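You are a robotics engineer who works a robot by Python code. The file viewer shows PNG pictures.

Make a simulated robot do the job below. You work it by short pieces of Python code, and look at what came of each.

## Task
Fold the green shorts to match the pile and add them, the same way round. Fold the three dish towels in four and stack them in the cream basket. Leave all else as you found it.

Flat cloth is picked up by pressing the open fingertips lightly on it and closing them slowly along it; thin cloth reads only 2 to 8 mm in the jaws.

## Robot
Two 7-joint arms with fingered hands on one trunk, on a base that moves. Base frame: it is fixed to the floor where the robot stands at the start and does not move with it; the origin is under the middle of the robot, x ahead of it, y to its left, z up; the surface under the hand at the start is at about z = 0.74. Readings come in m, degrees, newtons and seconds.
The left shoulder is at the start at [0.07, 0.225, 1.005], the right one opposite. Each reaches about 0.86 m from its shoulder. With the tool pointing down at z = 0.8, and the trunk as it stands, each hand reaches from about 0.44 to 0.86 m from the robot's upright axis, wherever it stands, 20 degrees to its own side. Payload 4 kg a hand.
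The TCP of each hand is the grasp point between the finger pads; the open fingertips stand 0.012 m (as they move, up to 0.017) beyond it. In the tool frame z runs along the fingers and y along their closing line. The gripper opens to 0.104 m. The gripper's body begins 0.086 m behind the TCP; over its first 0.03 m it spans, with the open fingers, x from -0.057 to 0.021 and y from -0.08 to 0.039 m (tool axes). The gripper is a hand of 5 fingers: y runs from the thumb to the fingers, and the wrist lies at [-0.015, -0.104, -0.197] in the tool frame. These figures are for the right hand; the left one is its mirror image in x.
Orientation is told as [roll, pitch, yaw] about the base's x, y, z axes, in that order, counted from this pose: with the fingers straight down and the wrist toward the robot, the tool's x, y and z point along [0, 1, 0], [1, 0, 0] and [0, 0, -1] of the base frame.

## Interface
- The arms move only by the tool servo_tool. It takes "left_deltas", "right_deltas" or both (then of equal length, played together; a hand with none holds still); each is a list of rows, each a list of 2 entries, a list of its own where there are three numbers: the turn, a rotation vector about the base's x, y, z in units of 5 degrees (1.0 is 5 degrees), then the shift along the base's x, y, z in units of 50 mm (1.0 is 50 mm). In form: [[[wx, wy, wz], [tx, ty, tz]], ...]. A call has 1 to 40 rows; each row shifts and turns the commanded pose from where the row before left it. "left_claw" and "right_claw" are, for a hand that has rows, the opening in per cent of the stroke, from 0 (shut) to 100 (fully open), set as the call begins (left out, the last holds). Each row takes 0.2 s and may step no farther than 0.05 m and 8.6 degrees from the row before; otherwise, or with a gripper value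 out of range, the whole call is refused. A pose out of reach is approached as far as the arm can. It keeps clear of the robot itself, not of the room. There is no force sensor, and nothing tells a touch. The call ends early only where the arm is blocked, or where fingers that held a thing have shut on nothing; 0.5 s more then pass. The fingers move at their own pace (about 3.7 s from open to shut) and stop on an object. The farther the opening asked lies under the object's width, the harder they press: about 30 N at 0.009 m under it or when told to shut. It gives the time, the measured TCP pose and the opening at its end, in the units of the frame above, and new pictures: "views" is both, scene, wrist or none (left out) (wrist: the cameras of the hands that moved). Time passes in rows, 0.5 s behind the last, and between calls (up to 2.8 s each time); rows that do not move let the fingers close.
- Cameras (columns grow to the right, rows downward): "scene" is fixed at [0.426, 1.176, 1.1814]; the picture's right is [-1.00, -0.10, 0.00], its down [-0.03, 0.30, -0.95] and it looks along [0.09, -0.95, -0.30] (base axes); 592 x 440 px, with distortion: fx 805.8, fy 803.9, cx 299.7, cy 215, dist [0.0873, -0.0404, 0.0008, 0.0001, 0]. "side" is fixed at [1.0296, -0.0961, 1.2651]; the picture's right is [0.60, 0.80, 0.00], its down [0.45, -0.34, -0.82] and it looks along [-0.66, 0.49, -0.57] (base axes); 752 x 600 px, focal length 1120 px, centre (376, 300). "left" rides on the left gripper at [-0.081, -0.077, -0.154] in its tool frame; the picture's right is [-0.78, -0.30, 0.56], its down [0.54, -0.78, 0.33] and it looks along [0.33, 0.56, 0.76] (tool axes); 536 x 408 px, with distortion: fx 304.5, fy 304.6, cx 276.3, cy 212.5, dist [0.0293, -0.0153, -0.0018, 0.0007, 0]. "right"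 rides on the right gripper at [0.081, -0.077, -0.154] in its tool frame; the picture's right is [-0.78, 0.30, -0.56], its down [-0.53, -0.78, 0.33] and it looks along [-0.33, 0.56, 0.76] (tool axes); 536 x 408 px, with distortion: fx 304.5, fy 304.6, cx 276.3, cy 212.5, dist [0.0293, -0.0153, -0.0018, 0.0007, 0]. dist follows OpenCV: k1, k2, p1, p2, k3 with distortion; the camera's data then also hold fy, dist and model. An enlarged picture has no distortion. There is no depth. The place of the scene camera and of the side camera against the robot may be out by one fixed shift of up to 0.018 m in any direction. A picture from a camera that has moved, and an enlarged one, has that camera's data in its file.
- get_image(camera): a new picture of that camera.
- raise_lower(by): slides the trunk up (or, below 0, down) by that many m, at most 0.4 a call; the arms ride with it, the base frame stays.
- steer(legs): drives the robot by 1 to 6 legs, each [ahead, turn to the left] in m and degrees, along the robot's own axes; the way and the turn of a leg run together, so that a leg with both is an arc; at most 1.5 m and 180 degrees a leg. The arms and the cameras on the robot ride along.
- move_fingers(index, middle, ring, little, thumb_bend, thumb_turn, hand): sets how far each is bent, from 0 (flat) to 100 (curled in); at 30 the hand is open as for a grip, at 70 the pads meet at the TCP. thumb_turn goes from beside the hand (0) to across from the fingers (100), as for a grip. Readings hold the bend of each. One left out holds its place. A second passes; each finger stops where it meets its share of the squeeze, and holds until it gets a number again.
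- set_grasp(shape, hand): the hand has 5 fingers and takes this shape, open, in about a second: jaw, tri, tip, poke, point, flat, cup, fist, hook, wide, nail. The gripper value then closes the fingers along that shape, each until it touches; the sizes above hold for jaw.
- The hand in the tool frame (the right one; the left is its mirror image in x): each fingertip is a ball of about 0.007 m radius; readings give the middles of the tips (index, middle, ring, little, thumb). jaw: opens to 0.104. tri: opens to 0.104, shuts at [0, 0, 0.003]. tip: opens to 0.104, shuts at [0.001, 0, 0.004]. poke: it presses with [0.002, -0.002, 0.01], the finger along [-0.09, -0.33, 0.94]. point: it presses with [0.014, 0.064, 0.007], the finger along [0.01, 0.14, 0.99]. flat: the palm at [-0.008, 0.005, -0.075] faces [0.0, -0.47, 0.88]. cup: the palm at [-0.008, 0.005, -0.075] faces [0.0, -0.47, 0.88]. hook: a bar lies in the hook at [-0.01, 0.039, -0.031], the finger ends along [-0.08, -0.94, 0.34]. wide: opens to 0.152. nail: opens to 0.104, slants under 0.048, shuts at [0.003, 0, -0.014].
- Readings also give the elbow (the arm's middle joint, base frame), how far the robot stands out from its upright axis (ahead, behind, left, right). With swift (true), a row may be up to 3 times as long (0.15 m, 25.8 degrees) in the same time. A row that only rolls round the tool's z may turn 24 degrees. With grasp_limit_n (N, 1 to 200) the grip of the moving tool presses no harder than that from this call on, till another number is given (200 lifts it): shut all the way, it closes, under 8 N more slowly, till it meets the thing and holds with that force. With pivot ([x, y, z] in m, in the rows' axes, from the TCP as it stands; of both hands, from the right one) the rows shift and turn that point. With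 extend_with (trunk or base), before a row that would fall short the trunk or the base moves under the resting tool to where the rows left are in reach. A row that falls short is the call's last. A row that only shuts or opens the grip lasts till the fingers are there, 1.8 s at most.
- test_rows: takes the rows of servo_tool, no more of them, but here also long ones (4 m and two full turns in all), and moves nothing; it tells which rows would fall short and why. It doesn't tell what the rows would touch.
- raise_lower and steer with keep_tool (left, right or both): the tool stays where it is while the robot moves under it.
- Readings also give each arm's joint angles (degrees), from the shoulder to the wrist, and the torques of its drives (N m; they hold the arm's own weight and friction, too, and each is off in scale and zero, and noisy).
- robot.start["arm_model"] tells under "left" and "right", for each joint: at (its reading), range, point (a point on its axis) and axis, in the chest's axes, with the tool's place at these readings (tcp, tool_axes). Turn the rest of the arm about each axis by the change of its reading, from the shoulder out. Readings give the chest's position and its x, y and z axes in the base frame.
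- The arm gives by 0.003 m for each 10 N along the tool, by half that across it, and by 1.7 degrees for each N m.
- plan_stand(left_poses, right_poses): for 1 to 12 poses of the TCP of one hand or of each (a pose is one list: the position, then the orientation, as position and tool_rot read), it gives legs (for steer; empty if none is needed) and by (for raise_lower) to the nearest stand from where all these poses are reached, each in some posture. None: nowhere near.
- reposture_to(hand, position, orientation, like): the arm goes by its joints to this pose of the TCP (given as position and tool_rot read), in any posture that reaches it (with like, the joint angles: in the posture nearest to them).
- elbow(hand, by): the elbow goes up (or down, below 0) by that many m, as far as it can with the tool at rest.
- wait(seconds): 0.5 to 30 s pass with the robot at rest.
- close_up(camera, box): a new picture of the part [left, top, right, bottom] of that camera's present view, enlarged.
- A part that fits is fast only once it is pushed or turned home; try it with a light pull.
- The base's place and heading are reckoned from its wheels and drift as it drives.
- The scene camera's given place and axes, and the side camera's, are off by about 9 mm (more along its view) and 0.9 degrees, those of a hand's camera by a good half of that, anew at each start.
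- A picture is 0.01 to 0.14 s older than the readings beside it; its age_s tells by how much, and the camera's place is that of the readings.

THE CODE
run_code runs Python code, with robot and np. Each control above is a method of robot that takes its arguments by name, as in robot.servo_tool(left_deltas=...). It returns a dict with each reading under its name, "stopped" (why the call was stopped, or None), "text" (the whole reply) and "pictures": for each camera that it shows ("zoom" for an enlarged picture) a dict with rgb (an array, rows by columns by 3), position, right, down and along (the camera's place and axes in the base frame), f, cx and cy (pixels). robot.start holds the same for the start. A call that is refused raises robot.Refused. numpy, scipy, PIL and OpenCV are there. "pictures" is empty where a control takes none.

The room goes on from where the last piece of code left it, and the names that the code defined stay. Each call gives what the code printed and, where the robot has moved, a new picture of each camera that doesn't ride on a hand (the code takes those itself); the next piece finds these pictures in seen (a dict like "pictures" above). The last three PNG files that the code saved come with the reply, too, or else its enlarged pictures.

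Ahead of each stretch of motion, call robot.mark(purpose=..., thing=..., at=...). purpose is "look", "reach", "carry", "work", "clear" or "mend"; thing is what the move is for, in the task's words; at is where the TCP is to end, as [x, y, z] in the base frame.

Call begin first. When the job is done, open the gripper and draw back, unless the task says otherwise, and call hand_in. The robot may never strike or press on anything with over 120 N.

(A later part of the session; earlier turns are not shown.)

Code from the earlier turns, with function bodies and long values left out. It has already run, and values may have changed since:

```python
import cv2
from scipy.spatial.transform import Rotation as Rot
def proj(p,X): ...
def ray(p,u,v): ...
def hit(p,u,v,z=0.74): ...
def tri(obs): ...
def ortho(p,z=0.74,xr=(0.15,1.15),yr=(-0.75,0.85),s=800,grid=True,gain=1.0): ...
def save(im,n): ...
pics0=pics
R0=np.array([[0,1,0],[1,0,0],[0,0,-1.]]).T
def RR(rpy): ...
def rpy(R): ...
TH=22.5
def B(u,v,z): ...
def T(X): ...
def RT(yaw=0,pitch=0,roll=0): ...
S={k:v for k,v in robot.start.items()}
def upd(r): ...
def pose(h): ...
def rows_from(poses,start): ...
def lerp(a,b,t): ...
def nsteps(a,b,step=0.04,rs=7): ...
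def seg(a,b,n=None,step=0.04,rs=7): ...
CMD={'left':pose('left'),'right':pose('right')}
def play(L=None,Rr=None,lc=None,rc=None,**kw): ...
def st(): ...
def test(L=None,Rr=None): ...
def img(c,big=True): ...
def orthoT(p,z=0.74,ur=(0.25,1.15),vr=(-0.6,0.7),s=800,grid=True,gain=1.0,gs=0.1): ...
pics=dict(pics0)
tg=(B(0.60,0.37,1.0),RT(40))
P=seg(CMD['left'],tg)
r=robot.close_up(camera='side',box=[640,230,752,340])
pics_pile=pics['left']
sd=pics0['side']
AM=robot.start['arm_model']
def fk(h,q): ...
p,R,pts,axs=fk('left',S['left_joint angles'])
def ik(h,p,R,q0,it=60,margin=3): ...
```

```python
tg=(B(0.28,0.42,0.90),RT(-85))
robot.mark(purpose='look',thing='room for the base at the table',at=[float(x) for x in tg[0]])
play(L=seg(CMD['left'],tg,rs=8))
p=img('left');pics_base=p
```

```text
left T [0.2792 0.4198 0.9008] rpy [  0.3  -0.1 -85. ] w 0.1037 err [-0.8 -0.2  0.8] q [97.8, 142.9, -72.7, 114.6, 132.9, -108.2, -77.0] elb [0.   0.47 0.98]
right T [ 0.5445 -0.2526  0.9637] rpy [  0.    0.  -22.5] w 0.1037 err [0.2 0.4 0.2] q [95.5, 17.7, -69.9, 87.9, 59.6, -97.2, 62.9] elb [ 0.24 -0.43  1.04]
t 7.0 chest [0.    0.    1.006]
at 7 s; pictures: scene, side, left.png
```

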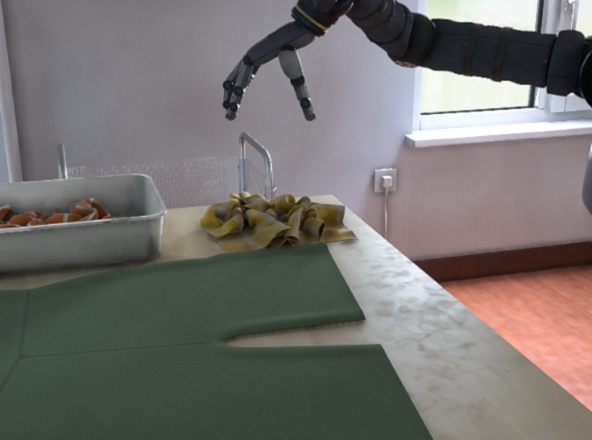

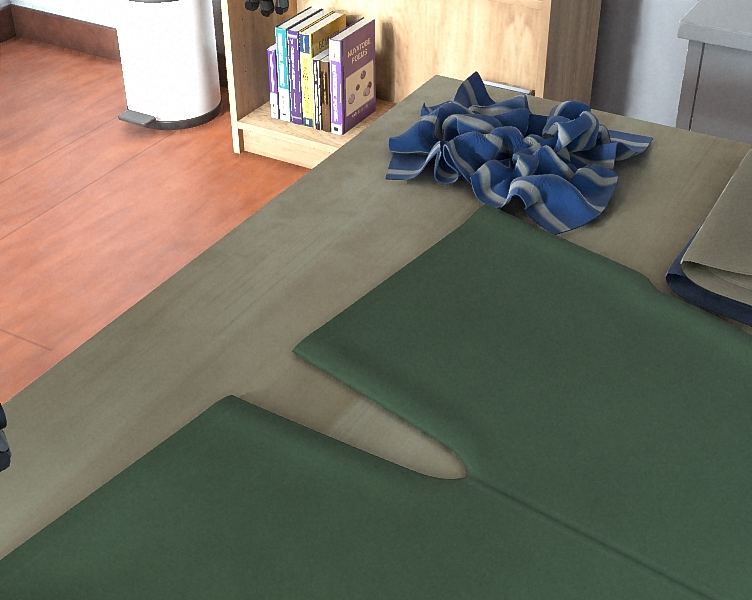

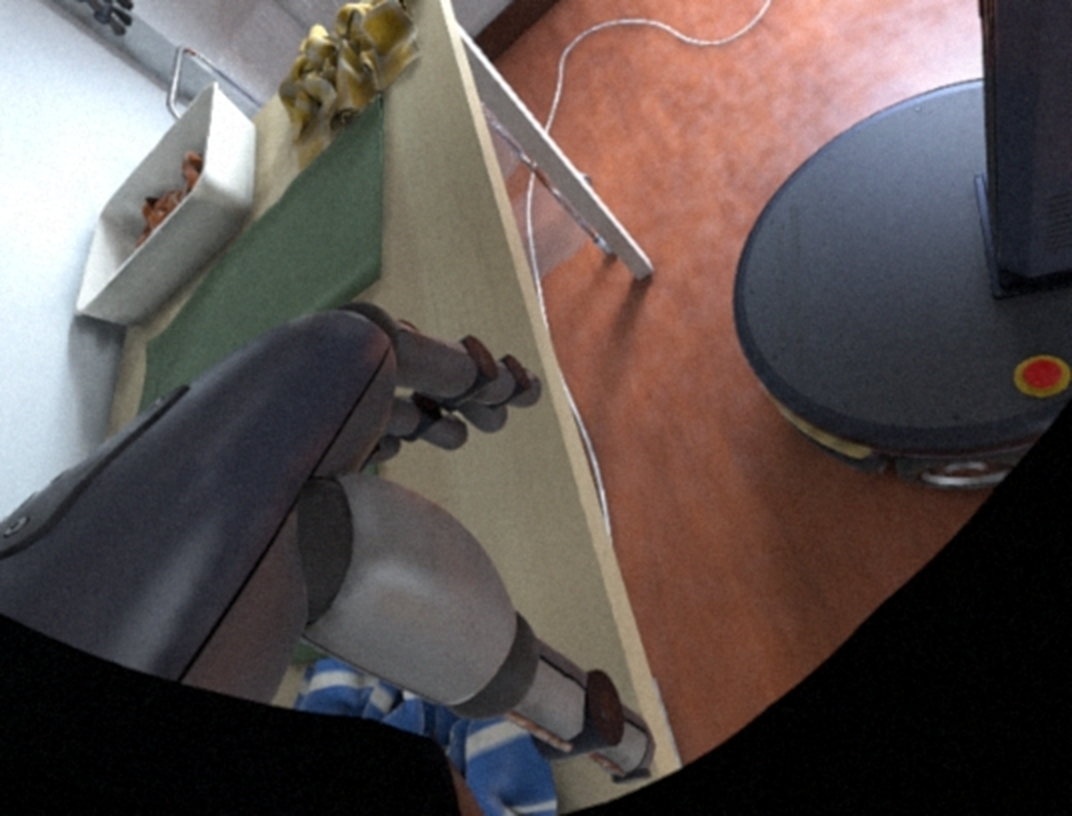

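```python
p=pics_base
save(np.vstack([orthoT(p,0.0,(-0.3,0.8),(-0.9,0.7),550),orthoT(p,0.25,(-0.3,0.8),(-0.9,0.7),550)]),'o1')
for u,v in [(640,277),(527,200),(545,310),(575,410),(605,500),(612,540)]: print(T(hit(p,u/2,v/2,0)).round(3))
for u,v in [(440,0),(520,300),(600,590),(660,770)]: print('edge',T(hit(p,u/2,v/2,0.737)).round(3))
for z in (0.15,0.2,0.25,0.3):
    print(z,[hit(p,u/2,v/2,z)[:2].round(3) for u,v in [(980,82),(850,128),(745,250),(750,345),(830,410),(960,428),(995,297),(977,177)]])
```

```text
[ 0.411 -0.469  0.   ]
[ 0.615 -0.944  0.   ]
[ 0.66  -0.553  0.   ]
[ 0.662 -0.244  0.   ]
[ 0.657 -0.013  0.   ]
[0.668 0.071 0.   ]
edge [ 0.345 -0.346  0.737]
edge [0.35  0.151 0.737]
edge [0.351 0.388 0.737]
edge [0.346 0.482 0.737]
0.15 [array([-0.082, -0.337]), array([ 0.097, -0.339]), array([ 0.274, -0.156]), array([0.267, 0.031]), array([0.153, 0.163]), array([-0.  ,  0.21]), array([-0.058,  0.031]), array([-0.06 , -0.168])]
0.2 [array([-0.078, -0.289]), array([ 0.091, -0.291]), array([ 0.258, -0.119]), array([0.252, 0.059]), array([0.144, 0.183]), array([-0.001,  0.228]), array([-0.055,  0.058]), array([-0.057, -0.13 ])]
0.25 [array([-0.074, -0.242]), array([ 0.085, -0.244]), array([ 0.242, -0.081]), array([0.237, 0.086]), array([0.135, 0.203]), array([-0.001,  0.245]), array([-0.053,  0.085]), array([-0.054, -0.092])]
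0.3 [array([-0.07 , -0.194]), array([ 0.079, -0.196]), array([ 0.227, -0.043]), array([0.221, 0.113]), array([0.125, 0.223]), array([-0.002,  0.263]), array([-0.05 ,  0.113]), array([-0.052, -0.053])]
at 7 s; pictures: o1.png
```

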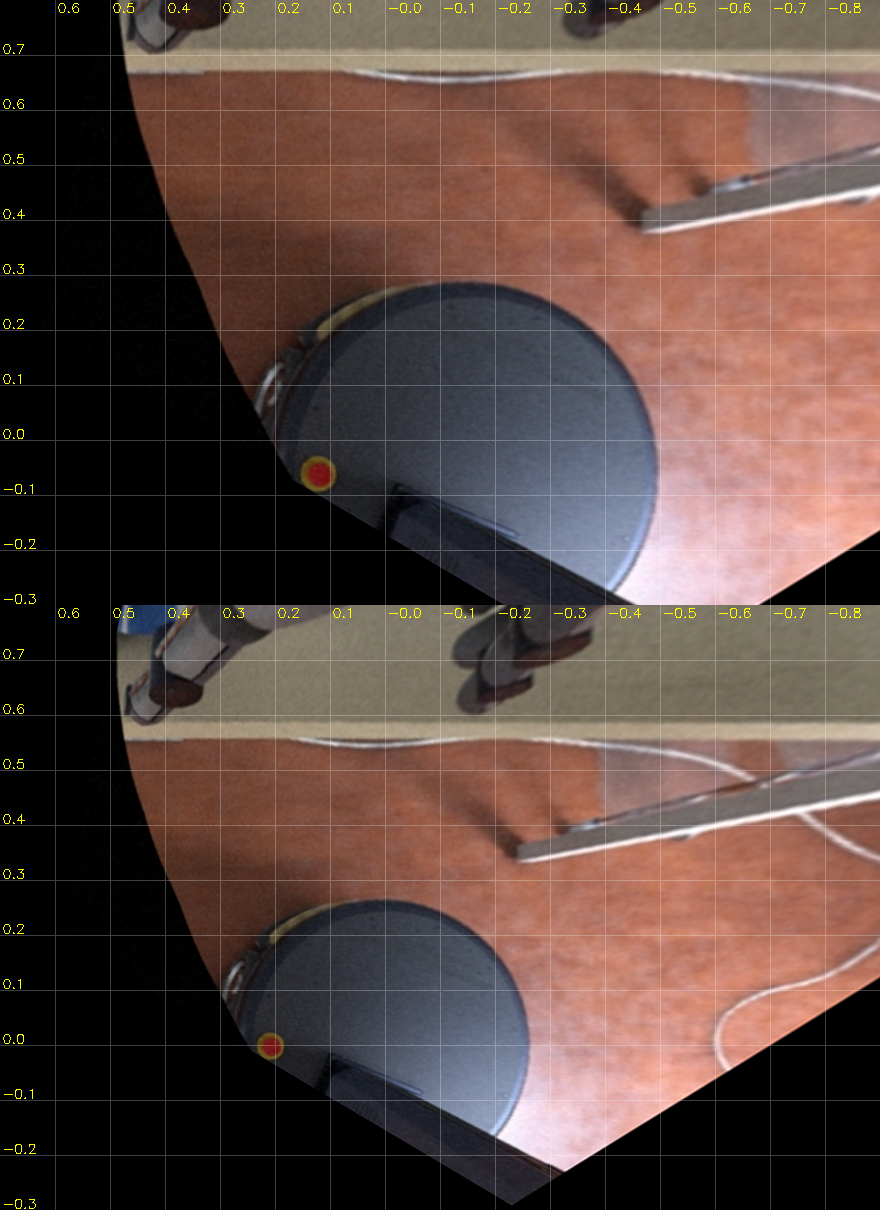

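```python
rc=pics0['right'];sc=pics0['scene'];lc0=pics0['left']
for nm,o in [('rim FL',[(rc,224,153),(sc,163,212),(pics_base,100,87)]),('rim FR',[(sc,149,177),(pics_base,108.5,42)]),('rim RR',[(rc,338,56),(pics_base,51,106)]),('WR',[(rc,171,34),(pics_base,74,171)]),('HR',[(rc,174,395),(sc,326,244),(pics_base,192,48)])]:
    X,e=tri(o);print(nm,T(X).round(4),e)
save(np.hstack([orthoT(rc,0.84,(0.4,1.15),(-0.6,0.0),900),orthoT(pics_base,0.84,(0.4,1.15),(-0.6,0.0),900)]),'o1')
ims=[orthoT(q,0.738,(0.3,1.1),(-0.6,0.65),900,grid=False).astype(float) for q in (sd,rc,lc0,pics_pile)]
out=ims[0].copy()
for k in (1,2,3):
    m=out.sum(-1)==0; out[m]=ims[k][m]
save(orthoT(rc,0.738,(0.4,1.1),(-0.55,0.05),1200),'o2');save(orthoT(lc0,0.738,(0.4,1.1),(-0.15,0.45),1200),'o3')
```

```text
rim FL [ 0.7052 -0.2765  0.8167] [0.0134, 0.0101, 0.0089]
rim FR [ 0.6954 -0.5018  0.8075] [0.0025, 0.0025]
rim RR [ 1.028  -0.5154  0.8158] [0.0062, 0.0062]
WR [ 0.9481 -0.2091  0.7501] [0.0045, 0.0045]
HR [ 0.4478 -0.2641  0.7363] [0.0064, 0.0095, 0.0041]
at 7 s; pictures: o1.png, o2.png, o3.png
```

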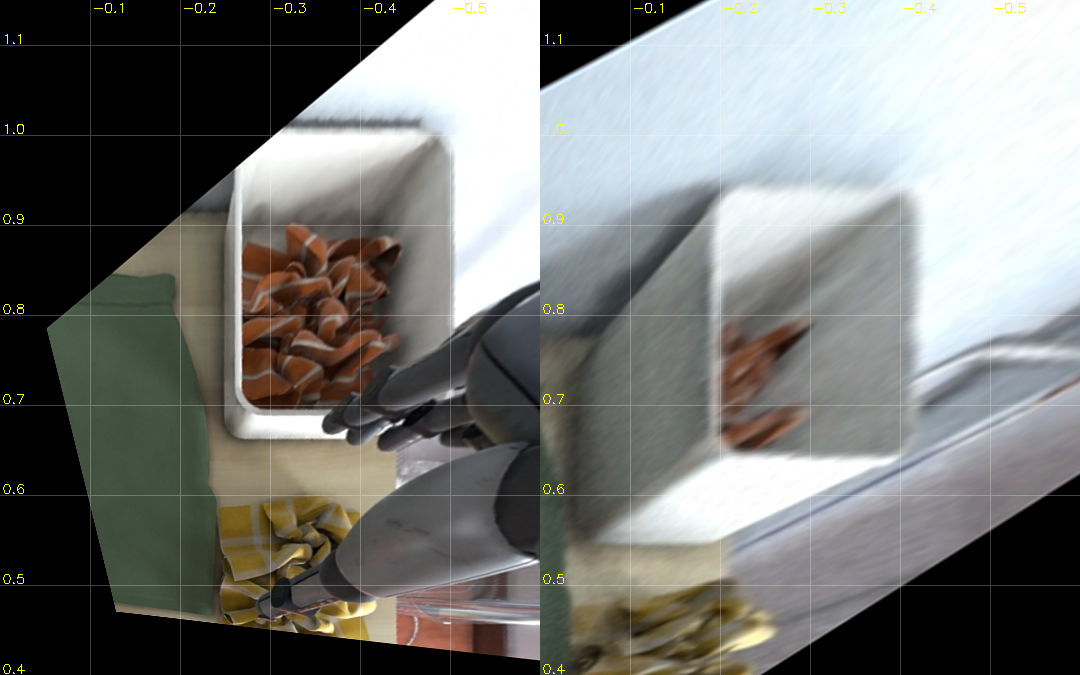

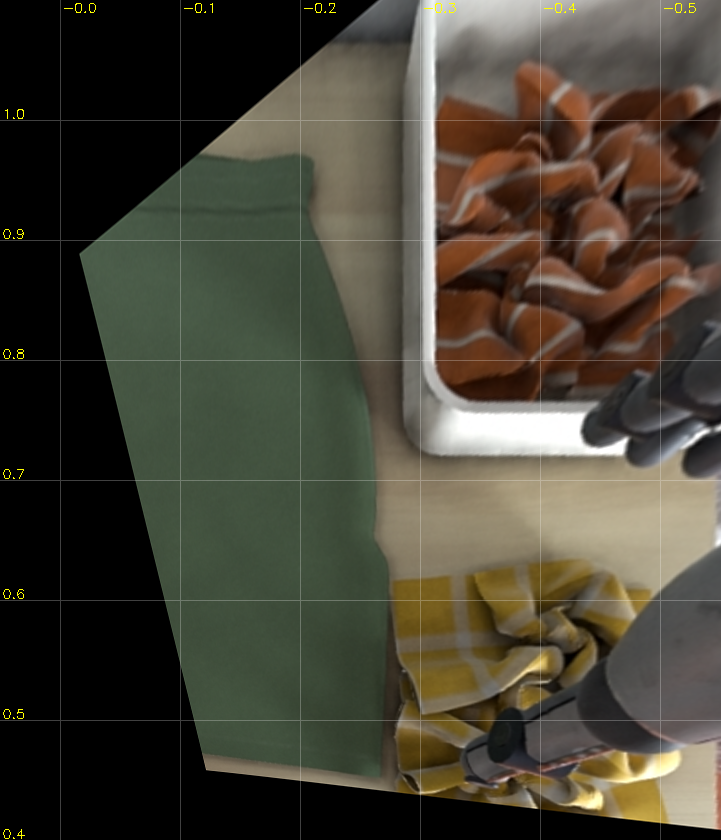

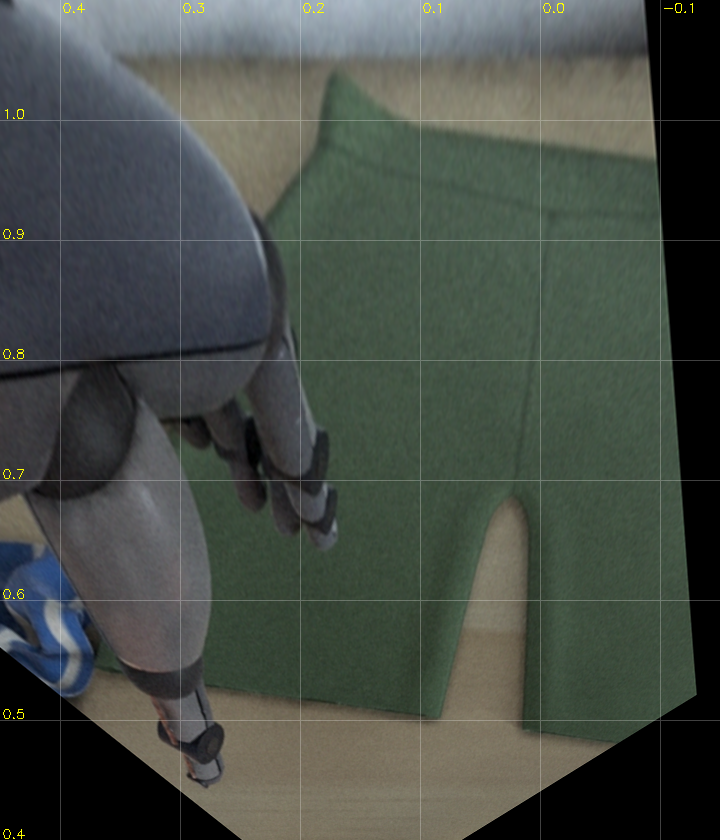

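```python
# fast analytic reach model (swivel angle scan) in the table frame
def RTt(yaw=0,pitch=0,roll=0): return Rot.from_euler('xyz',[roll,pitch,yaw],degrees=True).as_matrix()@R0   # table frame orientation
def segd(a,b,c,d,n=8):
    t=np.linspace(0,1,n)[:,None];P=a+(b-a)*t;Q=c+(d-c)*t
    return np.sqrt(((P[:,None]-Q[None])**2).sum(-1)).min()
def arm_opts(h,p,R,stand):
    u,v,hd,zc=stand;Rz=Rot.from_euler('z',hd,degrees=True).as_matrix();o=np.array([u,v,zc]);sg=1 if h=='left' else -1
    pc=(p-o)@Rz;Rc=Rz.T@R
    w=pc+Rc@np.array([0.015*sg,-0.1044,-0.1972]);hdir=Rc@np.array([0,0.602,0.7985])
    s=np.array([0.07,0.225*sg,0]);d=np.linalg.norm(w-s);L1,L2=0.3306,0.3106
    if d>0.635 or d<0.21: return []
    n=(w-s)/d;a=(L1*L1-L2*L2+d*d)/(2*d);r=np.sqrt(L1*L1-a*a)
    e1=np.array([0,0,-1.]);e1=e1-n*(e1@n);e1/=np.linalg.norm(e1);e2=np.cross(n,e1)
    ang=np.radians(np.arange(0,360,10))[:,None]
    E=s+a*n+r*(np.cos(ang)*e1+np.sin(ang)*e2)
    up=(E-s)/L1;fo=(w-E)/L2
    q2=np.degrees(np.arcsin(up[:,1]*sg));q6=np.degrees(np.arccos(fo@hdir));q1=np.degrees(np.arctan2(up[:,0],-up[:,2]))
    t=np.linspace(0.3,1,5)[None,:,None]
    PT=np.concatenate([s+(E-s)[:,None]*t,E[:,None]+(w-E)[:,None]*t],1)
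    dd=np.linalg.norm(np.maximum(np.abs(PT-[-0.04,0,-0.05])-[0.15,0.13,0.17],0),axis=-1).min(1)
    ok=(q2>-19)&(q6<110)&(q1>-60)&(q1<150)&(dd>0.065)&(E[:,2]+zc>0.88)&(E[:,2]<0.12)
    f=lambda x:x@Rz.T+o
    return [(f(s),f(E[i]),f(w),p,d,q6[i]) for i in np.where(ok)[0]]
def both(pl,Rl,pr,Rr_,stand):
    A=arm_opts('left',pl,Rl,stand);Bq=arm_opts('right',pr,Rr_,stand)
    if not A or not Bq: return -1
    best=0
    for a in A[::2]:
        for b in Bq[::2]:
            best=max(best,min(segd(a[i],a[i+1],b[j],b[j+1],5) for i in range(3) for j in range(3) if i+j>0))
    return best
import itertools,time
t0=time.time()
Ws,We=np.array([0.965,0.155,0.745]),np.array([0.925,-0.185,0.75]);Hs,He=np.array([0.565,0.34,0.745]),np.array([0.49,-0.245,0.75])
res=[]
for near in('right','left'):
  sg=1 if near=='right' else -1
  for ny in (0,40,85):
    for u,v,hd,zc in itertools.product([0.2,0.25,0.3],[-0.1,0,0.1,0.2],[-30,-15,0,15,30],[1.1,1.2,1.3]):
        stnd=(u,v,hd,zc);sc_=[]
        for W,H in((Ws,Hs),(We,He)):
            fR=RTt(-10);nR=RTt(sg*ny-5)
            sc_.append(both(W,fR,H,nR,stnd) if near=='right' else both(H,nR,W,fR,stnd))
        res.append((near,ny,stnd,np.round(sc_,2)))
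print(time.time()-t0)
for near in('right','left'):
  for ny in (0,40,85):
    rr=[r for r in res if r[0]==near and r[1]==ny]
    print(near,ny,'both',[(r[2],r[3]) for r in sorted(rr,key=lambda r:-min(r[3]))[:4]])
    print('   start',[(r[2],r[3][0]) for r in sorted(rr,key=lambda r:-r[3][0])[:4]])
    print('   end',[(r[2],r[3][1]) for r in sorted(rr,key=lambda r:-r[3][1])[:4]])
```

```text
4.100785732269287
right 0 both [((0.2, -0.1, -30, 1.1), array([-1.  ,  0.35])), ((0.2, -0.1, -30, 1.2), array([-1. ,  0.4])), ((0.2, -0.1, -30, 1.3), array([-1. ,  0.4])), ((0.2, -0.1, -15, 1.1), array([-1.  ,  0.37]))]
   start [((0.3, 0.1, 15, 1.2), np.float64(0.18)), ((0.25, 0.2, 0, 1.1), np.float64(0.16)), ((0.2, -0.1, -30, 1.1), np.float64(-1.0)), ((0.2, -0.1, -30, 1.2), np.float64(-1.0))]
   end [((0.2, -0.1, -30, 1.2), np.float64(0.4)), ((0.2, -0.1, -30, 1.3), np.float64(0.4)), ((0.2, 0, -30, 1.1), np.float64(0.4)), ((0.2, 0, -30, 1.2), np.float64(0.4))]
right 40 both [((0.2, -0.1, -30, 1.1), array([-1. ,  0.4])), ((0.2, -0.1, -30, 1.2), array([-1. ,  0.4])), ((0.2, -0.1, -30, 1.3), array([-1. ,  0.4])), ((0.2, -0.1, -15, 1.1), array([-1. ,  0.4]))]
   start [((0.3, 0.2, -15, 1.3), np.float64(0.33)), ((0.3, 0.2, -15, 1.2), np.float64(0.28)), ((0.25, 0.2, -30, 1.2), np.float64(0.27)), ((0.25, 0.2, -15, 1.2), np.float64(0.26))]
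   end [((0.2, -0.1, -30, 1.1), np.float64(0.4)), ((0.2, -0.1, -30, 1.2), np.float64(0.4)), ((0.2, -0.1, -30, 1.3), np.float64(0.4)), ((0.2, -0.1, -15, 1.1), np.float64(0.4))]
right 85 both [((0.2, -0.1, -30, 1.1), array([-1.  ,  0.38])), ((0.2, -0.1, -30, 1.2), array([-1.  ,  0.38])), ((0.2, -0.1, -30, 1.3), array([-1.  ,  0.38])), ((0.2, -0.1, -15, 1.1), array([-1.  ,  0.38]))]
   start [((0.3, 0.2, -30, 1.2), np.float64(0.29)), ((0.3, 0.2, -30, 1.3), np.float64(0.29)), ((0.25, 0.2, -30, 1.2), np.float64(0.28)), ((0.3, 0.2, -15, 1.2), np.float64(0.28))]
   end [((0.2, -0.1, -30, 1.1), np.float64(0.38)), ((0.2, -0.1, -30, 1.2), np.float64(0.38)), ((0.2, -0.1, -30, 1.3), np.float64(0.38)), ((0.2, -0.1, -15, 1.1), np.float64(0.38))]
left 0 both [((0.2, -0.1, -30, 1.1), array([-1, -1])), ((0.2, -0.1, -30, 1.2), array([-1, -1])), ((0.2, -0.1, -30, 1.3), array([-1, -1])), ((0.2, -0.1, -15, 1.1), array([-1, -1]))]
   start [((0.2, 0, 30, 1.1), np.float64(0.4)), ((0.2, 0.1, 15, 1.1), np.float64(0.4)), ((0.2, 0.1, 30, 1.1), np.float64(0.4)), ((0.2, 0.1, 30, 1.2), np.float64(0.4))]
   end [((0.3, -0.1, 0, 1.3), np.float64(0.35)), ((0.25, -0.1, 0, 1.3), np.float64(0.3)), ((0.2, -0.1, 0, 1.2), np.float64(0.24)), ((0.25, 0, -15, 1.2), np.float64(0.23))]
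left 40 both [((0.2, -0.1, -30, 1.1), array([-1, -1])), ((0.2, -0.1, -30, 1.2), array([-1, -1])), ((0.2, -0.1, -30, 1.3), array([-1, -1])), ((0.2, -0.1, -15, 1.1), array([-1, -1]))]
   start [((0.2, 0, 30, 1.1), np.float64(0.4)), ((0.2, 0.1, 15, 1.1), np.float64(0.4)), ((0.2, 0.1, 30, 1.1), np.float64(0.4)), ((0.2, 0.1, 30, 1.2), np.float64(0.4))]
   end [((0.3, -0.1, 15, 1.3), np.float64(0.37)), ((0.3, -0.1, 30, 1.3), np.float64(0.37)), ((0.25, -0.1, 30, 1.3), np.float64(0.36)), ((0.25, -0.1, 15, 1.3), np.float64(0.35))]
left 85 both [((0.25, -0.1, 30, 1.1), array([0.38, 0.21])), ((0.2, -0.1, -30, 1.1), array([-1, -1])), ((0.2, -0.1, -30, 1.2), array([-1, -1])), ((0.2, -0.1, -30, 1.3), array([-1, -1]))]
   start [((0.2, 0, 30, 1.1), np.float64(0.38)), ((0.2, 0.1, 15, 1.1), np.float64(0.38)), ((0.2, 0.1, 30, 1.1), np.float64(0.38)), ((0.2, 0.1, 30, 1.2), np.float64(0.38))]
   end [((0.3, -0.1, 30, 1.3), np.float64(0.32)), ((0.25, -0.1, 30, 1.3), np.float64(0.31)), ((0.3, -0.1, 15, 1.2), np.float64(0.31)), ((0.3, -0.1, 15, 1.3), np.float64(0.31))]
at 7 s; pictures: none, as the robot has not moved
```

```python
Ws,We=np.array([0.945,0.16,0.745]),np.array([0.905,-0.185,0.755]);Hs,He=np.array([0.575,0.335,0.745]),np.array([0.50,-0.24,0.755])
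hds=[-45,-35,-25,-15,-5,5,15,25,35]
for near,ny,fy in(('right',20,-15),('right',80,-15),('left',-10,-10),('left',-40,0)):
  print(near,ny,fy)
  for u,v,zc in itertools.product([0.25,0.3],[-0.05,0.05,0.12],[1.12,1.22]):
    out=[]
    for W,H,rl in((Ws,Hs,0),(We,He,15)):
        o=[]
        for hd in hds:
            stnd=(u,v,hd,zc)
            Rx=Rot.from_euler('x',rl,degrees=True).as_matrix()
            fR=RTt(fy);nR=(Rx if near=='right' else np.eye(3))@RTt(ny)
            s_=both(W,fR,H,nR,stnd) if near=='right' else both(H,nR,W,fR,stnd)
            o.append('%2d'%(s_*100) if s_>0 else ' .')
        out.append(' '.join(o))
    print('  ',u,v,zc,'\t',out[0],' | ',out[1])
```

```text
right 20 -15
   0.25 -0.05 1.12 	  .  .  .  .  .  .  .  .  .  |  37 37 37 37 37  .  .  .  .
   0.25 -0.05 1.22 	  .  .  .  .  .  .  .  .  .  |  37 37 37 37 37  .  .  .  .
   0.25 0.05 1.12 	  .  .  .  .  .  . 16  .  .  |  37 37 37 37  .  .  .  .  .
   0.25 0.05 1.22 	  .  .  .  .  .  .  .  .  .  |  37 37 37  .  .  .  .  .  .
   0.25 0.12 1.12 	  .  .  .  .  . 19  .  .  .  |  37 37 37  .  .  .  .  .  .
   0.25 0.12 1.22 	  .  .  .  . 25 21  .  .  .  |  37 37  .  .  .  .  .  .  .
   0.3 -0.05 1.12 	  .  .  .  .  .  .  .  .  .  |  37 37 37 37  .  .  .  .  .
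   0.3 -0.05 1.22 	  .  .  .  .  .  .  .  .  .  |  37 37 37 37 37  .  .  .  .
   0.3 0.05 1.12 	  .  .  .  .  .  . 19 14  .  |  37 37 37 37  .  .  .  .  .
   0.3 0.05 1.22 	  .  .  .  .  .  . 22  .  .  |  37 37 37 37  .  .  .  .  .
   0.3 0.12 1.12 	  .  .  .  .  . 20 19  .  .  |  37 37 37  .  .  .  .  .  .
   0.3 0.12 1.22 	  .  .  .  .  . 26 20  .  .  |  37 37 37  .  .  .  .  .  .
right 80 -15
   0.25 -0.05 1.12 	  .  .  .  .  .  . 15  .  .  |  37 37 37 37 37  .  .  .  .
   0.25 -0.05 1.22 	  .  .  .  .  .  .  .  .  .  |  37 37 37 37 37  .  .  .  .
   0.25 0.05 1.12 	  .  .  .  .  . 19 14  .  .  |  37 37 37 37  .  .  .  .  .
   0.25 0.05 1.22 	  .  .  .  .  . 18  .  .  .  |  37 37 37  .  .  .  .  .  .
   0.25 0.12 1.12 	  .  .  . 23 21 18  .  .  .  |  37 37 37  .  .  .  .  .  .
   0.25 0.12 1.22 	  .  .  . 24 21 16  .  .  .  |  37 37  .  .  .  .  .  .  .
   0.3 -0.05 1.12 	  .  .  .  .  .  .  . 16  .  |  37 37 37 37 37 37  .  .  .
   0.3 -0.05 1.22 	  .  .  .  .  .  .  .  .  .  |  37 37 37 37 37  .  .  .  .
   0.3 0.05 1.12 	  .  .  .  .  . 22 20 14  .  |  37 37 37 37  .  .  .  .  .
   0.3 0.05 1.22 	  .  .  .  .  . 23 19  .  .  |  37 37 37 37  .  .  .  .  .
   0.3 0.12 1.12 	  .  .  . 22 23 22 19  .  .  |  37 37 37  .  .  .  .  .  .
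   0.3 0.12 1.22 	  .  .  . 26 24 22 17  .  .  |  37 37 37  .  .  .  .  .  .
left -10 -10
   0.25 -0.05 1.12 	  .  .  .  .  .  .  . 36 36  |   .  . 16 20  .  .  .  .  .
   0.25 -0.05 1.22 	  .  .  .  .  .  .  .  . 36  |   .  .  . 24 27  .  .  .  .
   0.25 0.05 1.12 	  .  .  .  .  . 36 36 36 36  |   .  . 17  .  .  .  .  .  .
   0.25 0.05 1.22 	  .  .  .  .  .  . 36 36 36  |   .  .  .  .  .  .  .  .  .
   0.25 0.12 1.12 	  .  .  .  .  . 36 36 36 36  |   .  .  .  .  .  .  .  .  .
   0.25 0.12 1.22 	  .  .  .  .  . 36 36 36 36  |   .  .  .  .  .  .  .  .  .
   0.3 -0.05 1.12 	  .  .  .  .  .  . 36 36 36  |   .  .  .  .  .  .  .  .  .
   0.3 -0.05 1.22 	  .  .  .  .  .  .  . 36 36  |   .  . 24  .  .  .  .  .  .
   0.3 0.05 1.12 	  .  .  .  .  . 36 36 36 36  |   .  .  .  .  .  .  .  .  .
   0.3 0.05 1.22 	  .  .  .  .  . 36 36 36 36  |   .  .  .  .  .  .  .  .  .
   0.3 0.12 1.12 	  .  .  .  .  . 36 36 36 36  |   .  .  .  .  .  .  .  .  .
   0.3 0.12 1.22 	  .  .  .  . 36 36 36 36 36  |   .  .  .  .  .  .  .  .  .
left -40 0
   0.25 -0.05 1.12 	  .  .  .  .  .  . 37 37 37  |   .  . 20 22 22  .  .  .  .
   0.25 -0.05 1.22 	  .  .  .  .  .  .  . 37 37  |   .  .  . 26 28 28  .  .  .
   0.25 0.05 1.12 	  .  .  .  .  . 37 37 37 37  |   .  . 18 19  .  .  .  .  .
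   0.25 0.05 1.22 	  .  .  .  .  .  . 37 37 37  |   .  .  . 24  .  .  .  .  .
   0.25 0.12 1.12 	  .  .  .  . 37 37 37 37 37  |   .  . 17  .  .  .  .  .  .
   0.25 0.12 1.22 	  .  .  .  .  . 37 37 37 37  |   .  .  .  .  .  .  .  .  .
   0.3 -0.05 1.12 	  .  .  .  .  .  . 37 37 37  |   .  .  .  .  .  .  .  .  .
   0.3 -0.05 1.22 	  .  .  .  .  .  .  . 37 37  |   .  . 26 29  .  .  .  .  .
   0.3 0.05 1.12 	  .  .  .  .  . 37 37 37 37  |   . 17 20  .  .  .  .  .  .
   0.3 0.05 1.22 	  .  .  .  .  . 37 37 37 37  |   .  . 25 27  .  .  .  .  .
   0.3 0.12 1.12 	  .  .  .  . 37 37 37 37 37  |   . 17  .  .  .  .  .  .  .
   0.3 0.12 1.22 	  .  .  .  . 37 37 37 37 37  |   .  .  .  .  .  .  .  .  .
at 7 s; pictures: none, as the robot has not moved
```

```python
from scipy.optimize import least_squares
def base():
    x,y,h=S['robot x, y, heading'];q=T([x,y,0]);return q[0],q[1],h-TH
def simlegs(legs,b):
    u,v,h=b
    for d,t in legs:
        ch=d if abs(t)<1e-6 else 2*d/np.radians(t)*np.sin(np.radians(t)/2)
        u+=ch*np.cos(np.radians(h+t/2));v+=ch*np.sin(np.radians(h+t/2));h+=t
    return np.array([u,v,h])
def sync():
    for h in CMD: CMD[h]=pose(h)
b0=base();print(b0)
f=lambda x:simlegs([[0.04,x[0]],[x[1],5-b0[2]-x[0]]],b0)[:2]-[0.285,0.10]
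x=least_squares(f,[55,0.27]).x;legs=[[0.04,float(x[0])],[float(x[1]),float(5-b0[2]-x[0])]];print(legs,simlegs(legs,b0))
robot.mark(purpose='reach',thing='green shorts',at=[float(x) for x in B(0.945,0.16,0.75)])
r=upd(robot.raise_lower(by=0.21));print(r['stopped'])
r=upd(robot.steer(legs=legs));print(r['text']);sync();st();print(base())
img('right');img('left')
```

```text
(np.float64(0.0038245812939604646), np.float64(0.002961853798871189), -22.3)
[[0.04, 58.86005639492594], [0.26344660732446523, -31.56005639492594]] [0.285 0.1   5.   ]
None
time_s: 15.3
left_position: [0.0916, 0.6812, 1.1108]
left_tool_rot: [0.0, -0.1, -36.0]
left_gripper_width: 0.1037
left_shape: jaw
left_bend: [30.0, 30.0, 30.0, 30.0, 30.0, 97.0]
left_fingertips: [[-0.0053, 0.0576, 0.0028], [0.0105, 0.0587, 0.0042], [0.0278, 0.06, -0.0001], [0.0431, 0.0577, -0.0186], [-0.0002, -0.0584, 0.0023]]
left_joint angles: [97.1, 142.8, -72.3, 114.4, 133.4, -108.0, -76.7]
left_joint torques: [-6.9, -1.82, 5.75, -0.4, 0.78, 0.11, -0.09]
left_elbow: [-0.133, 0.509, 1.189]
right_position: [0.7721, 0.438, 1.174]
right_tool_rot: [0.0, 0.0, 26.3]
right_gripper_width: 0.1037
right_shape: jaw
right_bend: [30.0, 30.0, 30.0, 30.0, 30.0, 97.0]
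right_fingertips: [[0.0059, 0.0584, 0.0032], [-0.0108, 0.0586, 0.0039], [-0.0278, 0.0588, 0.0004], [-0.0437, 0.0566, -0.0197], [-0.0003, -0.0597, 0.0018]]
right_joint angles: [95.8, 17.6, -69.8, 87.6, 59.7, -97.3, 62.7]
right_joint torques: [17.25, 1.85, 6.52, -1.06, -0.66, 0.41, -0.11]
right_elbow: [0.707, 0.092, 1.253]
trunk travel left (down, up): [-0.709, 0.231]
robot x, y, heading: [0.2282, 0.1953, 26.3]
stands out: [0.68, 0.27, 0.65, 0.38]
chest position: [0.2229, 0.1951, 1.214]
chest axes: [[0.8965, 0.4431, 0.0005], [-0.4431, 0.8965, -0.0004], [-0.0007, 0.0002, 1.0]]
left T [0.3453 0.5943 1.1108] rpy [ -0.   -0.1 -58.5] w 0.1037 err [0. 0. 0.] q [97.1, 142.8, -72.3, 114.4, 133.4, -108.0, -76.7] elb [0.07 0.52 1.19]
right T [0.8809 0.1092 1.174 ] rpy [0.  0.  3.8] w 0.1037 err [0. 0. 0.] q [95.8, 17.6, -69.8, 87.6, 59.7, -97.3, 62.7] elb [ 0.69 -0.19  1.25]
t 15.3 chest [0.281 0.095 1.214]
(np.float64(0.28556738365997764), np.float64(0.09310531343374083), 3.8000000000000007)
at 15 s; pictures: scene, side, right.png, left.png
```

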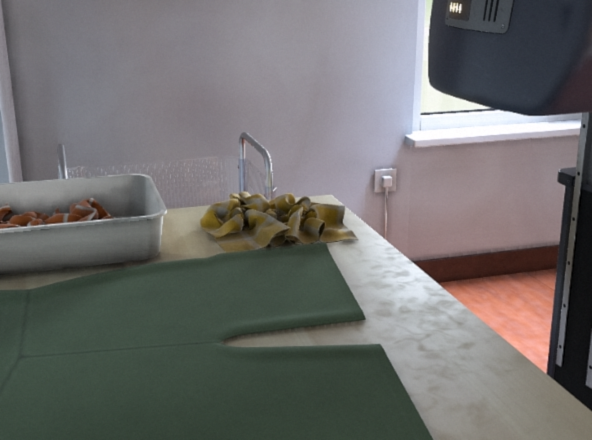

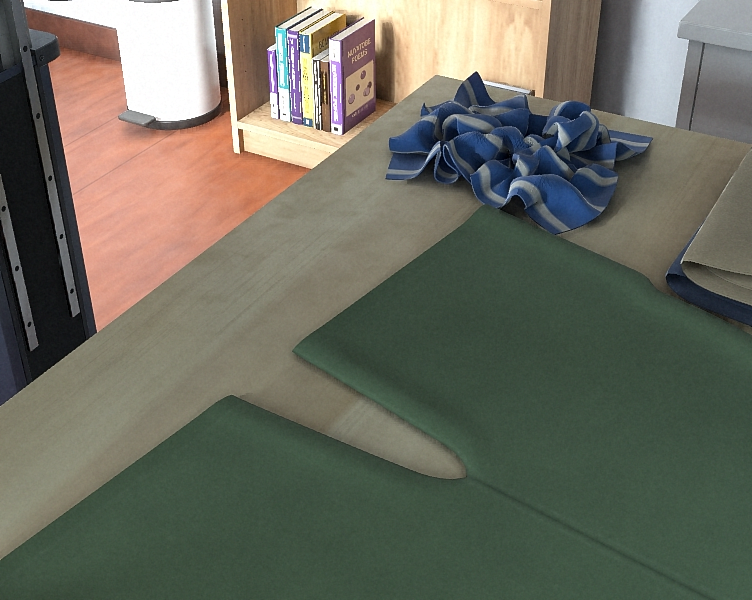

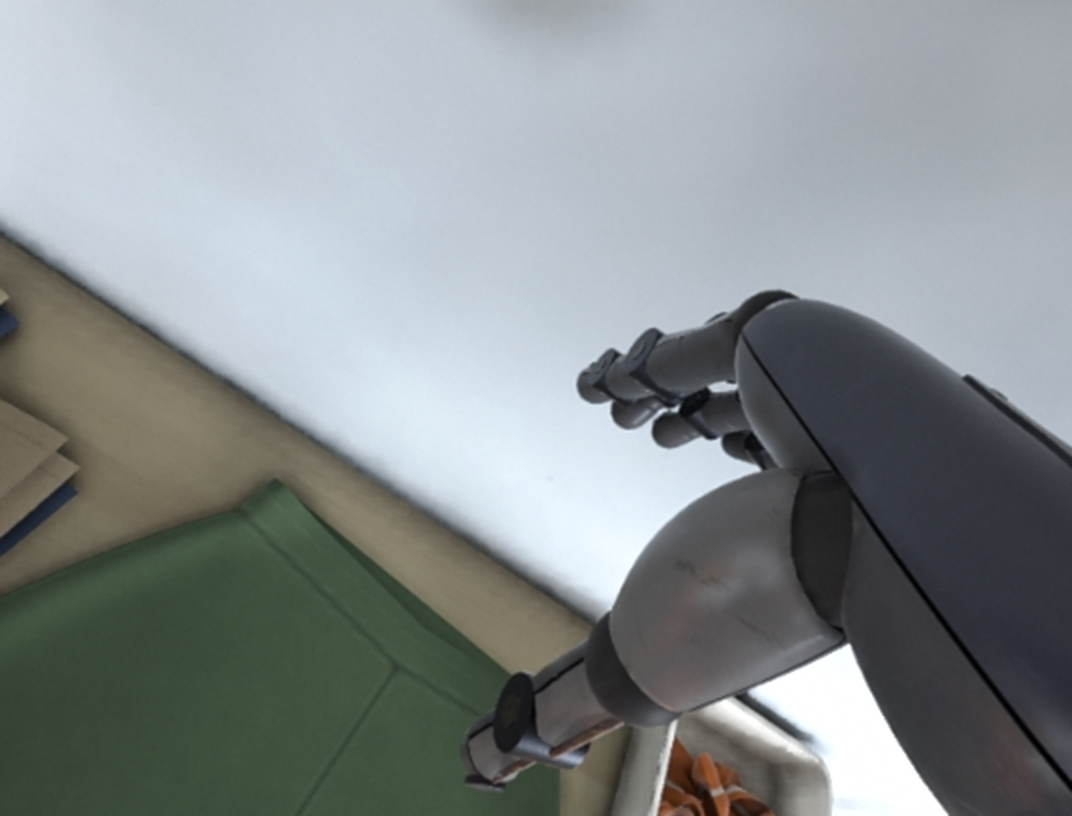

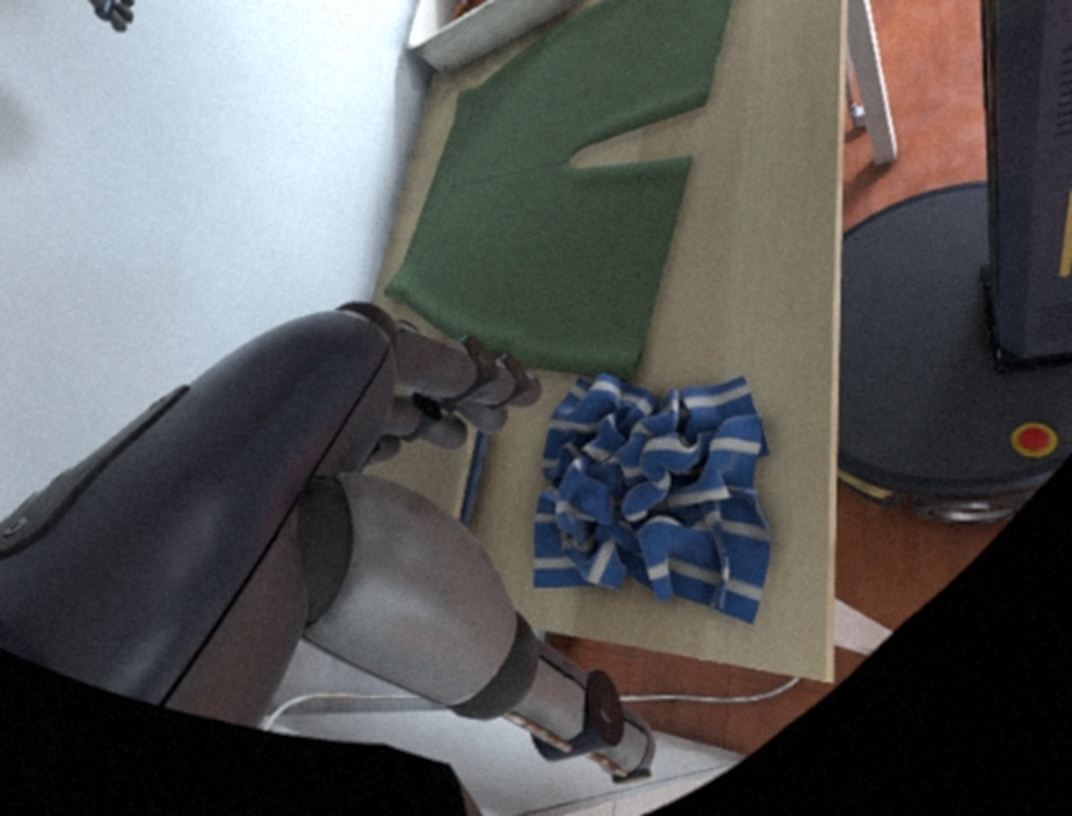

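```python
l1=pics['left'];r1=pics['right']
save(orthoT(l1,0.738,(0.3,1.1),(-0.35,0.65),1000),'o1');save(orthoT(r1,0.738,(0.7,1.1),(-0.35,0.45),1200),'o2')
for nm,o in [('WL top',[(l1,192.5,146),(r1,138,239)]),('band centre',[(l1,226.5,93),(r1,197.5,332)]),]:
    X,e=tri(o);print(nm,T(X).round(4),e)
for nm,(u,v) in dict(hemLin=(346,78),hemRin=(353,53),crotch=(285,81),tablecorner=(412,339),bc1=(372,189),bc2=(377.5,311),bc3=(267.5,293.5),bc4=(289,189)).items():
    print(nm,T(hit(l1,u,v,0.736)).round(4))
```

```text
WL top [0.9926 0.1787 0.7548] [0.0046, 0.0046]
band centre [ 0.9103 -0.0061  0.7381] [0.0038, 0.0038]
hemLin [0.4988 0.0845 0.736 ]
hemRin [0.4878 0.0167 0.736 ]
crotch [0.6795 0.0261 0.736 ]
tablecorner [0.3451 0.6272 0.736 ]
bc1 [0.42   0.3731 0.736 ]
bc2 [0.3981 0.5938 0.736 ]
bc3 [0.6256 0.5887 0.736 ]
bc4 [0.6115 0.3529 0.736 ]
at 15 s; pictures: o1.png, o2.png
```

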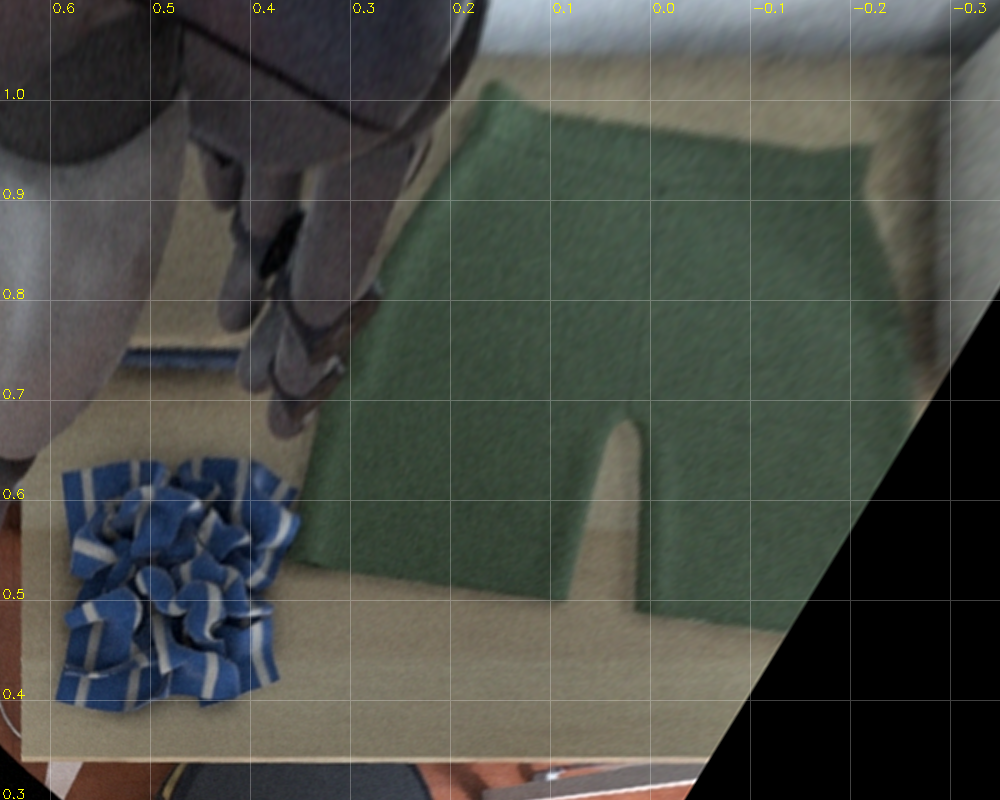

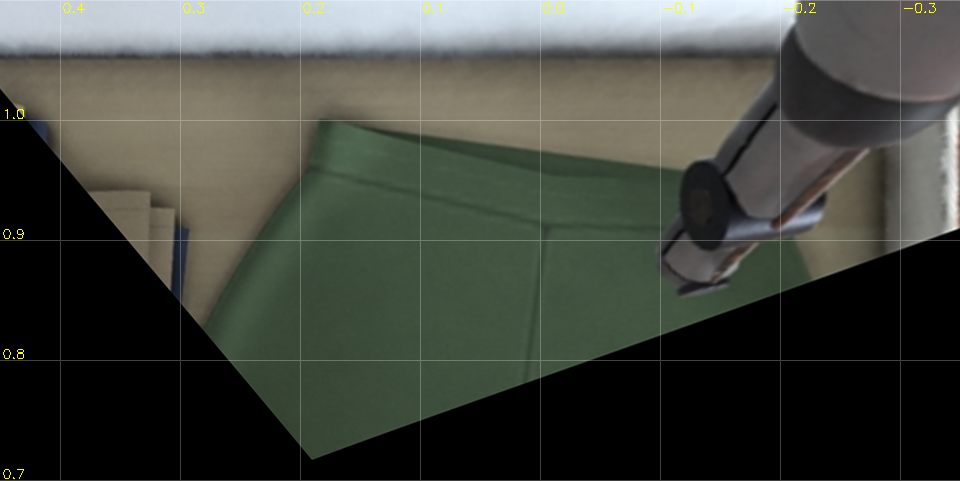

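```python
from scipy.interpolate import CubicSpline
from scipy.spatial.transform import Slerp
def PT(u,v,z,yaw=0,pitch=0,roll=0):
    return (B(u,v,z),RT(yaw,pitch,roll))
def path(keys,n=None,step=0.04,rs=7,ease=True):
    # smooth path through key poses (first = start)
    d=[max(np.linalg.norm(b[0]-a[0])/step,np.degrees(Rot.from_matrix(b[1]@a[1].T).magnitude())/rs,1e-3) for a,b in zip(keys[:-1],keys[1:])]
    s=np.r_[0,np.cumsum(d)]
    from scipy.interpolate import PchipInterpolator
    cs=PchipInterpolator(s,np.array([k[0] for k in keys]));sl=Slerp(s,Rot.from_matrix([k[1] for k in keys]))
    n0=n or int(np.ceil(s[-1]*(1.15 if ease else 1)))
    while True:
        t=np.arange(1,n0+1)/n0
        if ease and n0>3: t=t-0.45*np.sin(2*np.pi*t)/(2*np.pi)*0.6
        tt=np.clip(t*s[-1],0,s[-1]);P=[(cs(x),sl(x).as_matrix()) for x in tt]
        rw=np.array(rows_from(P,keys[0]))
        if np.linalg.norm(rw[:,1],axis=1).max()<0.99 and np.linalg.norm(rw[:,0],axis=1).max()<1.7: return P
        n0+=1
def path2(kl,kr,**kw):
    n=max(len(path(kl,**kw)),len(path(kr,**kw)));kw['n']=n
    return path(kl,**kw),path(kr,**kw)
for yw in (0,10,20):
    Rp=path([CMD['right'],PT(0.68,0.26,0.92,yw),PT(0.58,0.328,0.80,yw),PT(0.58,0.328,0.745,yw)]);test(Rr=Rp)
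Lp=path([CMD['left'],PT(0.65,0.55,1.08,-35),PT(0.9,0.25,0.92,-15),PT(0.945,0.165,0.80,-12),PT(0.945,0.165,0.745,-12)]);test(L=Lp)
print(len(Lp),len(Rp))
```

```text
right hand would fall short: row 13, 14, 15, 17 (row 13: the arm would meet the robot's body; short by 0.009 m and 0.0 degrees; no clear posture reaches the last pose from here; it does with the base -0.1 m ahead and 0.0 to the left and the trunk moved by -0.15; it does with the tool turned by [6.0, 14.0, 0.0] degrees about the base axes; with extend_with the robot looks for a place from which the rows are in reach)
right fingertips at the last pose, as now bent (base frame): [[0.462, 0.552, 0.742], [0.47, 0.537, 0.741], [0.476, 0.521, 0.745], [0.48, 0.507, 0.764], [0.357, 0.502, 0.743]]
right hand would fall short: row 14, 15, 17 (row 14: the arm would meet the robot's body; short by 0.009 m and 0.0 degrees; no clear posture reaches the last pose from here; it does with the base -0.1 m ahead and 0.0 to the left; it does with the tool turned by [3.0, 15.0, 0.0] degrees about the base axes; with extend_with the robot looks for a place from which the rows are in reach)
right fingertips at the last pose, as now bent (base frame): [[0.457, 0.561, 0.742], [0.467, 0.547, 0.741], [0.476, 0.533, 0.745], [0.482, 0.519, 0.764], [0.361, 0.493, 0.743]]
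every row is in reach
right fingertips at the last pose, as now bent (base frame): [[0.45, 0.568, 0.742], [0.462, 0.556, 0.741], [0.474, 0.544, 0.745], [0.482, 0.531, 0.764], [0.368, 0.485, 0.743]]
every row is in reach
left fingertips at the last pose, as now bent (base frame): [[0.869, 0.519, 0.742], [0.867, 0.535, 0.741], [0.864, 0.552, 0.745], [0.859, 0.567, 0.764], [0.753, 0.503, 0.743]]
28 17
at 15 s; pictures: scene, side
```

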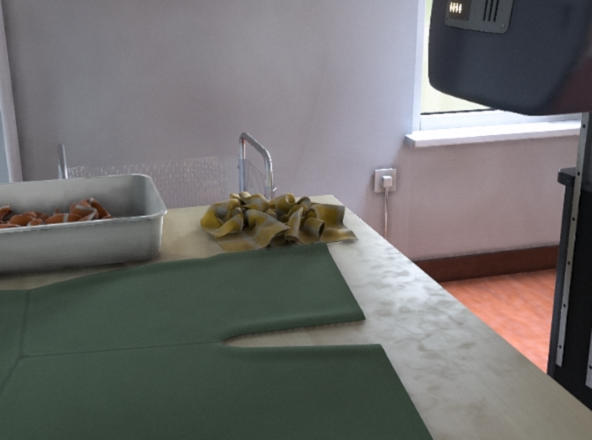

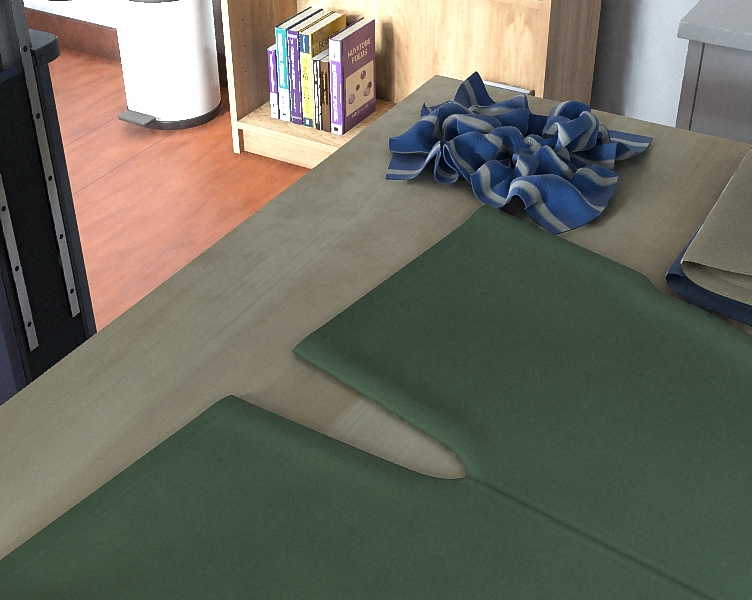

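```python
def emul(P,dh,da=0):
    # poses as they would be if the base had turned by dh
    c=np.array(S['robot x, y, heading'][:2]+[0]);Rz=Rot.from_euler('z',-dh,degrees=True).as_matrix()
    return [(Rz@(p-c)+c,Rz@R) for p,R in P]
Lk=[PT(0.65,0.55,1.08,-35),PT(0.9,0.25,0.92,-15),PT(0.945,0.165,0.80,-12),PT(0.945,0.165,0.745,-12),PT(0.94,0.12,0.81,-12),PT(0.93,0.04,0.85,-12)]
Rk=[PT(0.64,0.2,0.92,60),PT(0.575,0.32,0.80,78),PT(0.575,0.32,0.75,78),PT(0.575,0.32,0.745,78),PT(0.565,0.25,0.86,79),PT(0.55,0.11,0.93,81)]
Lk2=[Lk[-1],PT(0.915,-0.06,0.845,-12),PT(0.905,-0.15,0.80,-12),PT(0.90,-0.19,0.755,-12)]
Rk2=[Rk[-1],PT(0.53,-0.04,0.92,84),PT(0.51,-0.18,0.84,87,-15),PT(0.50,-0.25,0.76,88,-30)]
test(Lk,Rk)
test(Lk+emul(Lk2,-15)[:1]+emul(Lk2,-29),Rk+emul(Rk2,-15)[:1]+emul(Rk2,-29))
```

```text
every row is in reach
left fingertips at the last pose, as now bent (base frame): [[0.903, 0.397, 0.847], [0.901, 0.414, 0.846], [0.898, 0.431, 0.85], [0.893, 0.445, 0.869], [0.787, 0.382, 0.848]]
right fingertips at the last pose, as now bent (base frame): [[0.447, 0.367, 0.927], [0.464, 0.372, 0.926], [0.48, 0.376, 0.93], [0.495, 0.377, 0.949], [0.48, 0.255, 0.928]]
every row is in reach
left fingertips at the last pose, as now bent (base frame): [[0.881, 0.532, 0.752], [0.871, 0.546, 0.751], [0.861, 0.559, 0.755], [0.849, 0.569, 0.774], [0.787, 0.462, 0.753]]
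right fingertips at the last pose, as now bent (base frame): [[0.588, 0.178, 0.786], [0.598, 0.192, 0.786], [0.61, 0.204, 0.789], [0.628, 0.208, 0.805], [0.669, 0.117, 0.729]]
at 15 s; pictures: scene, side
```

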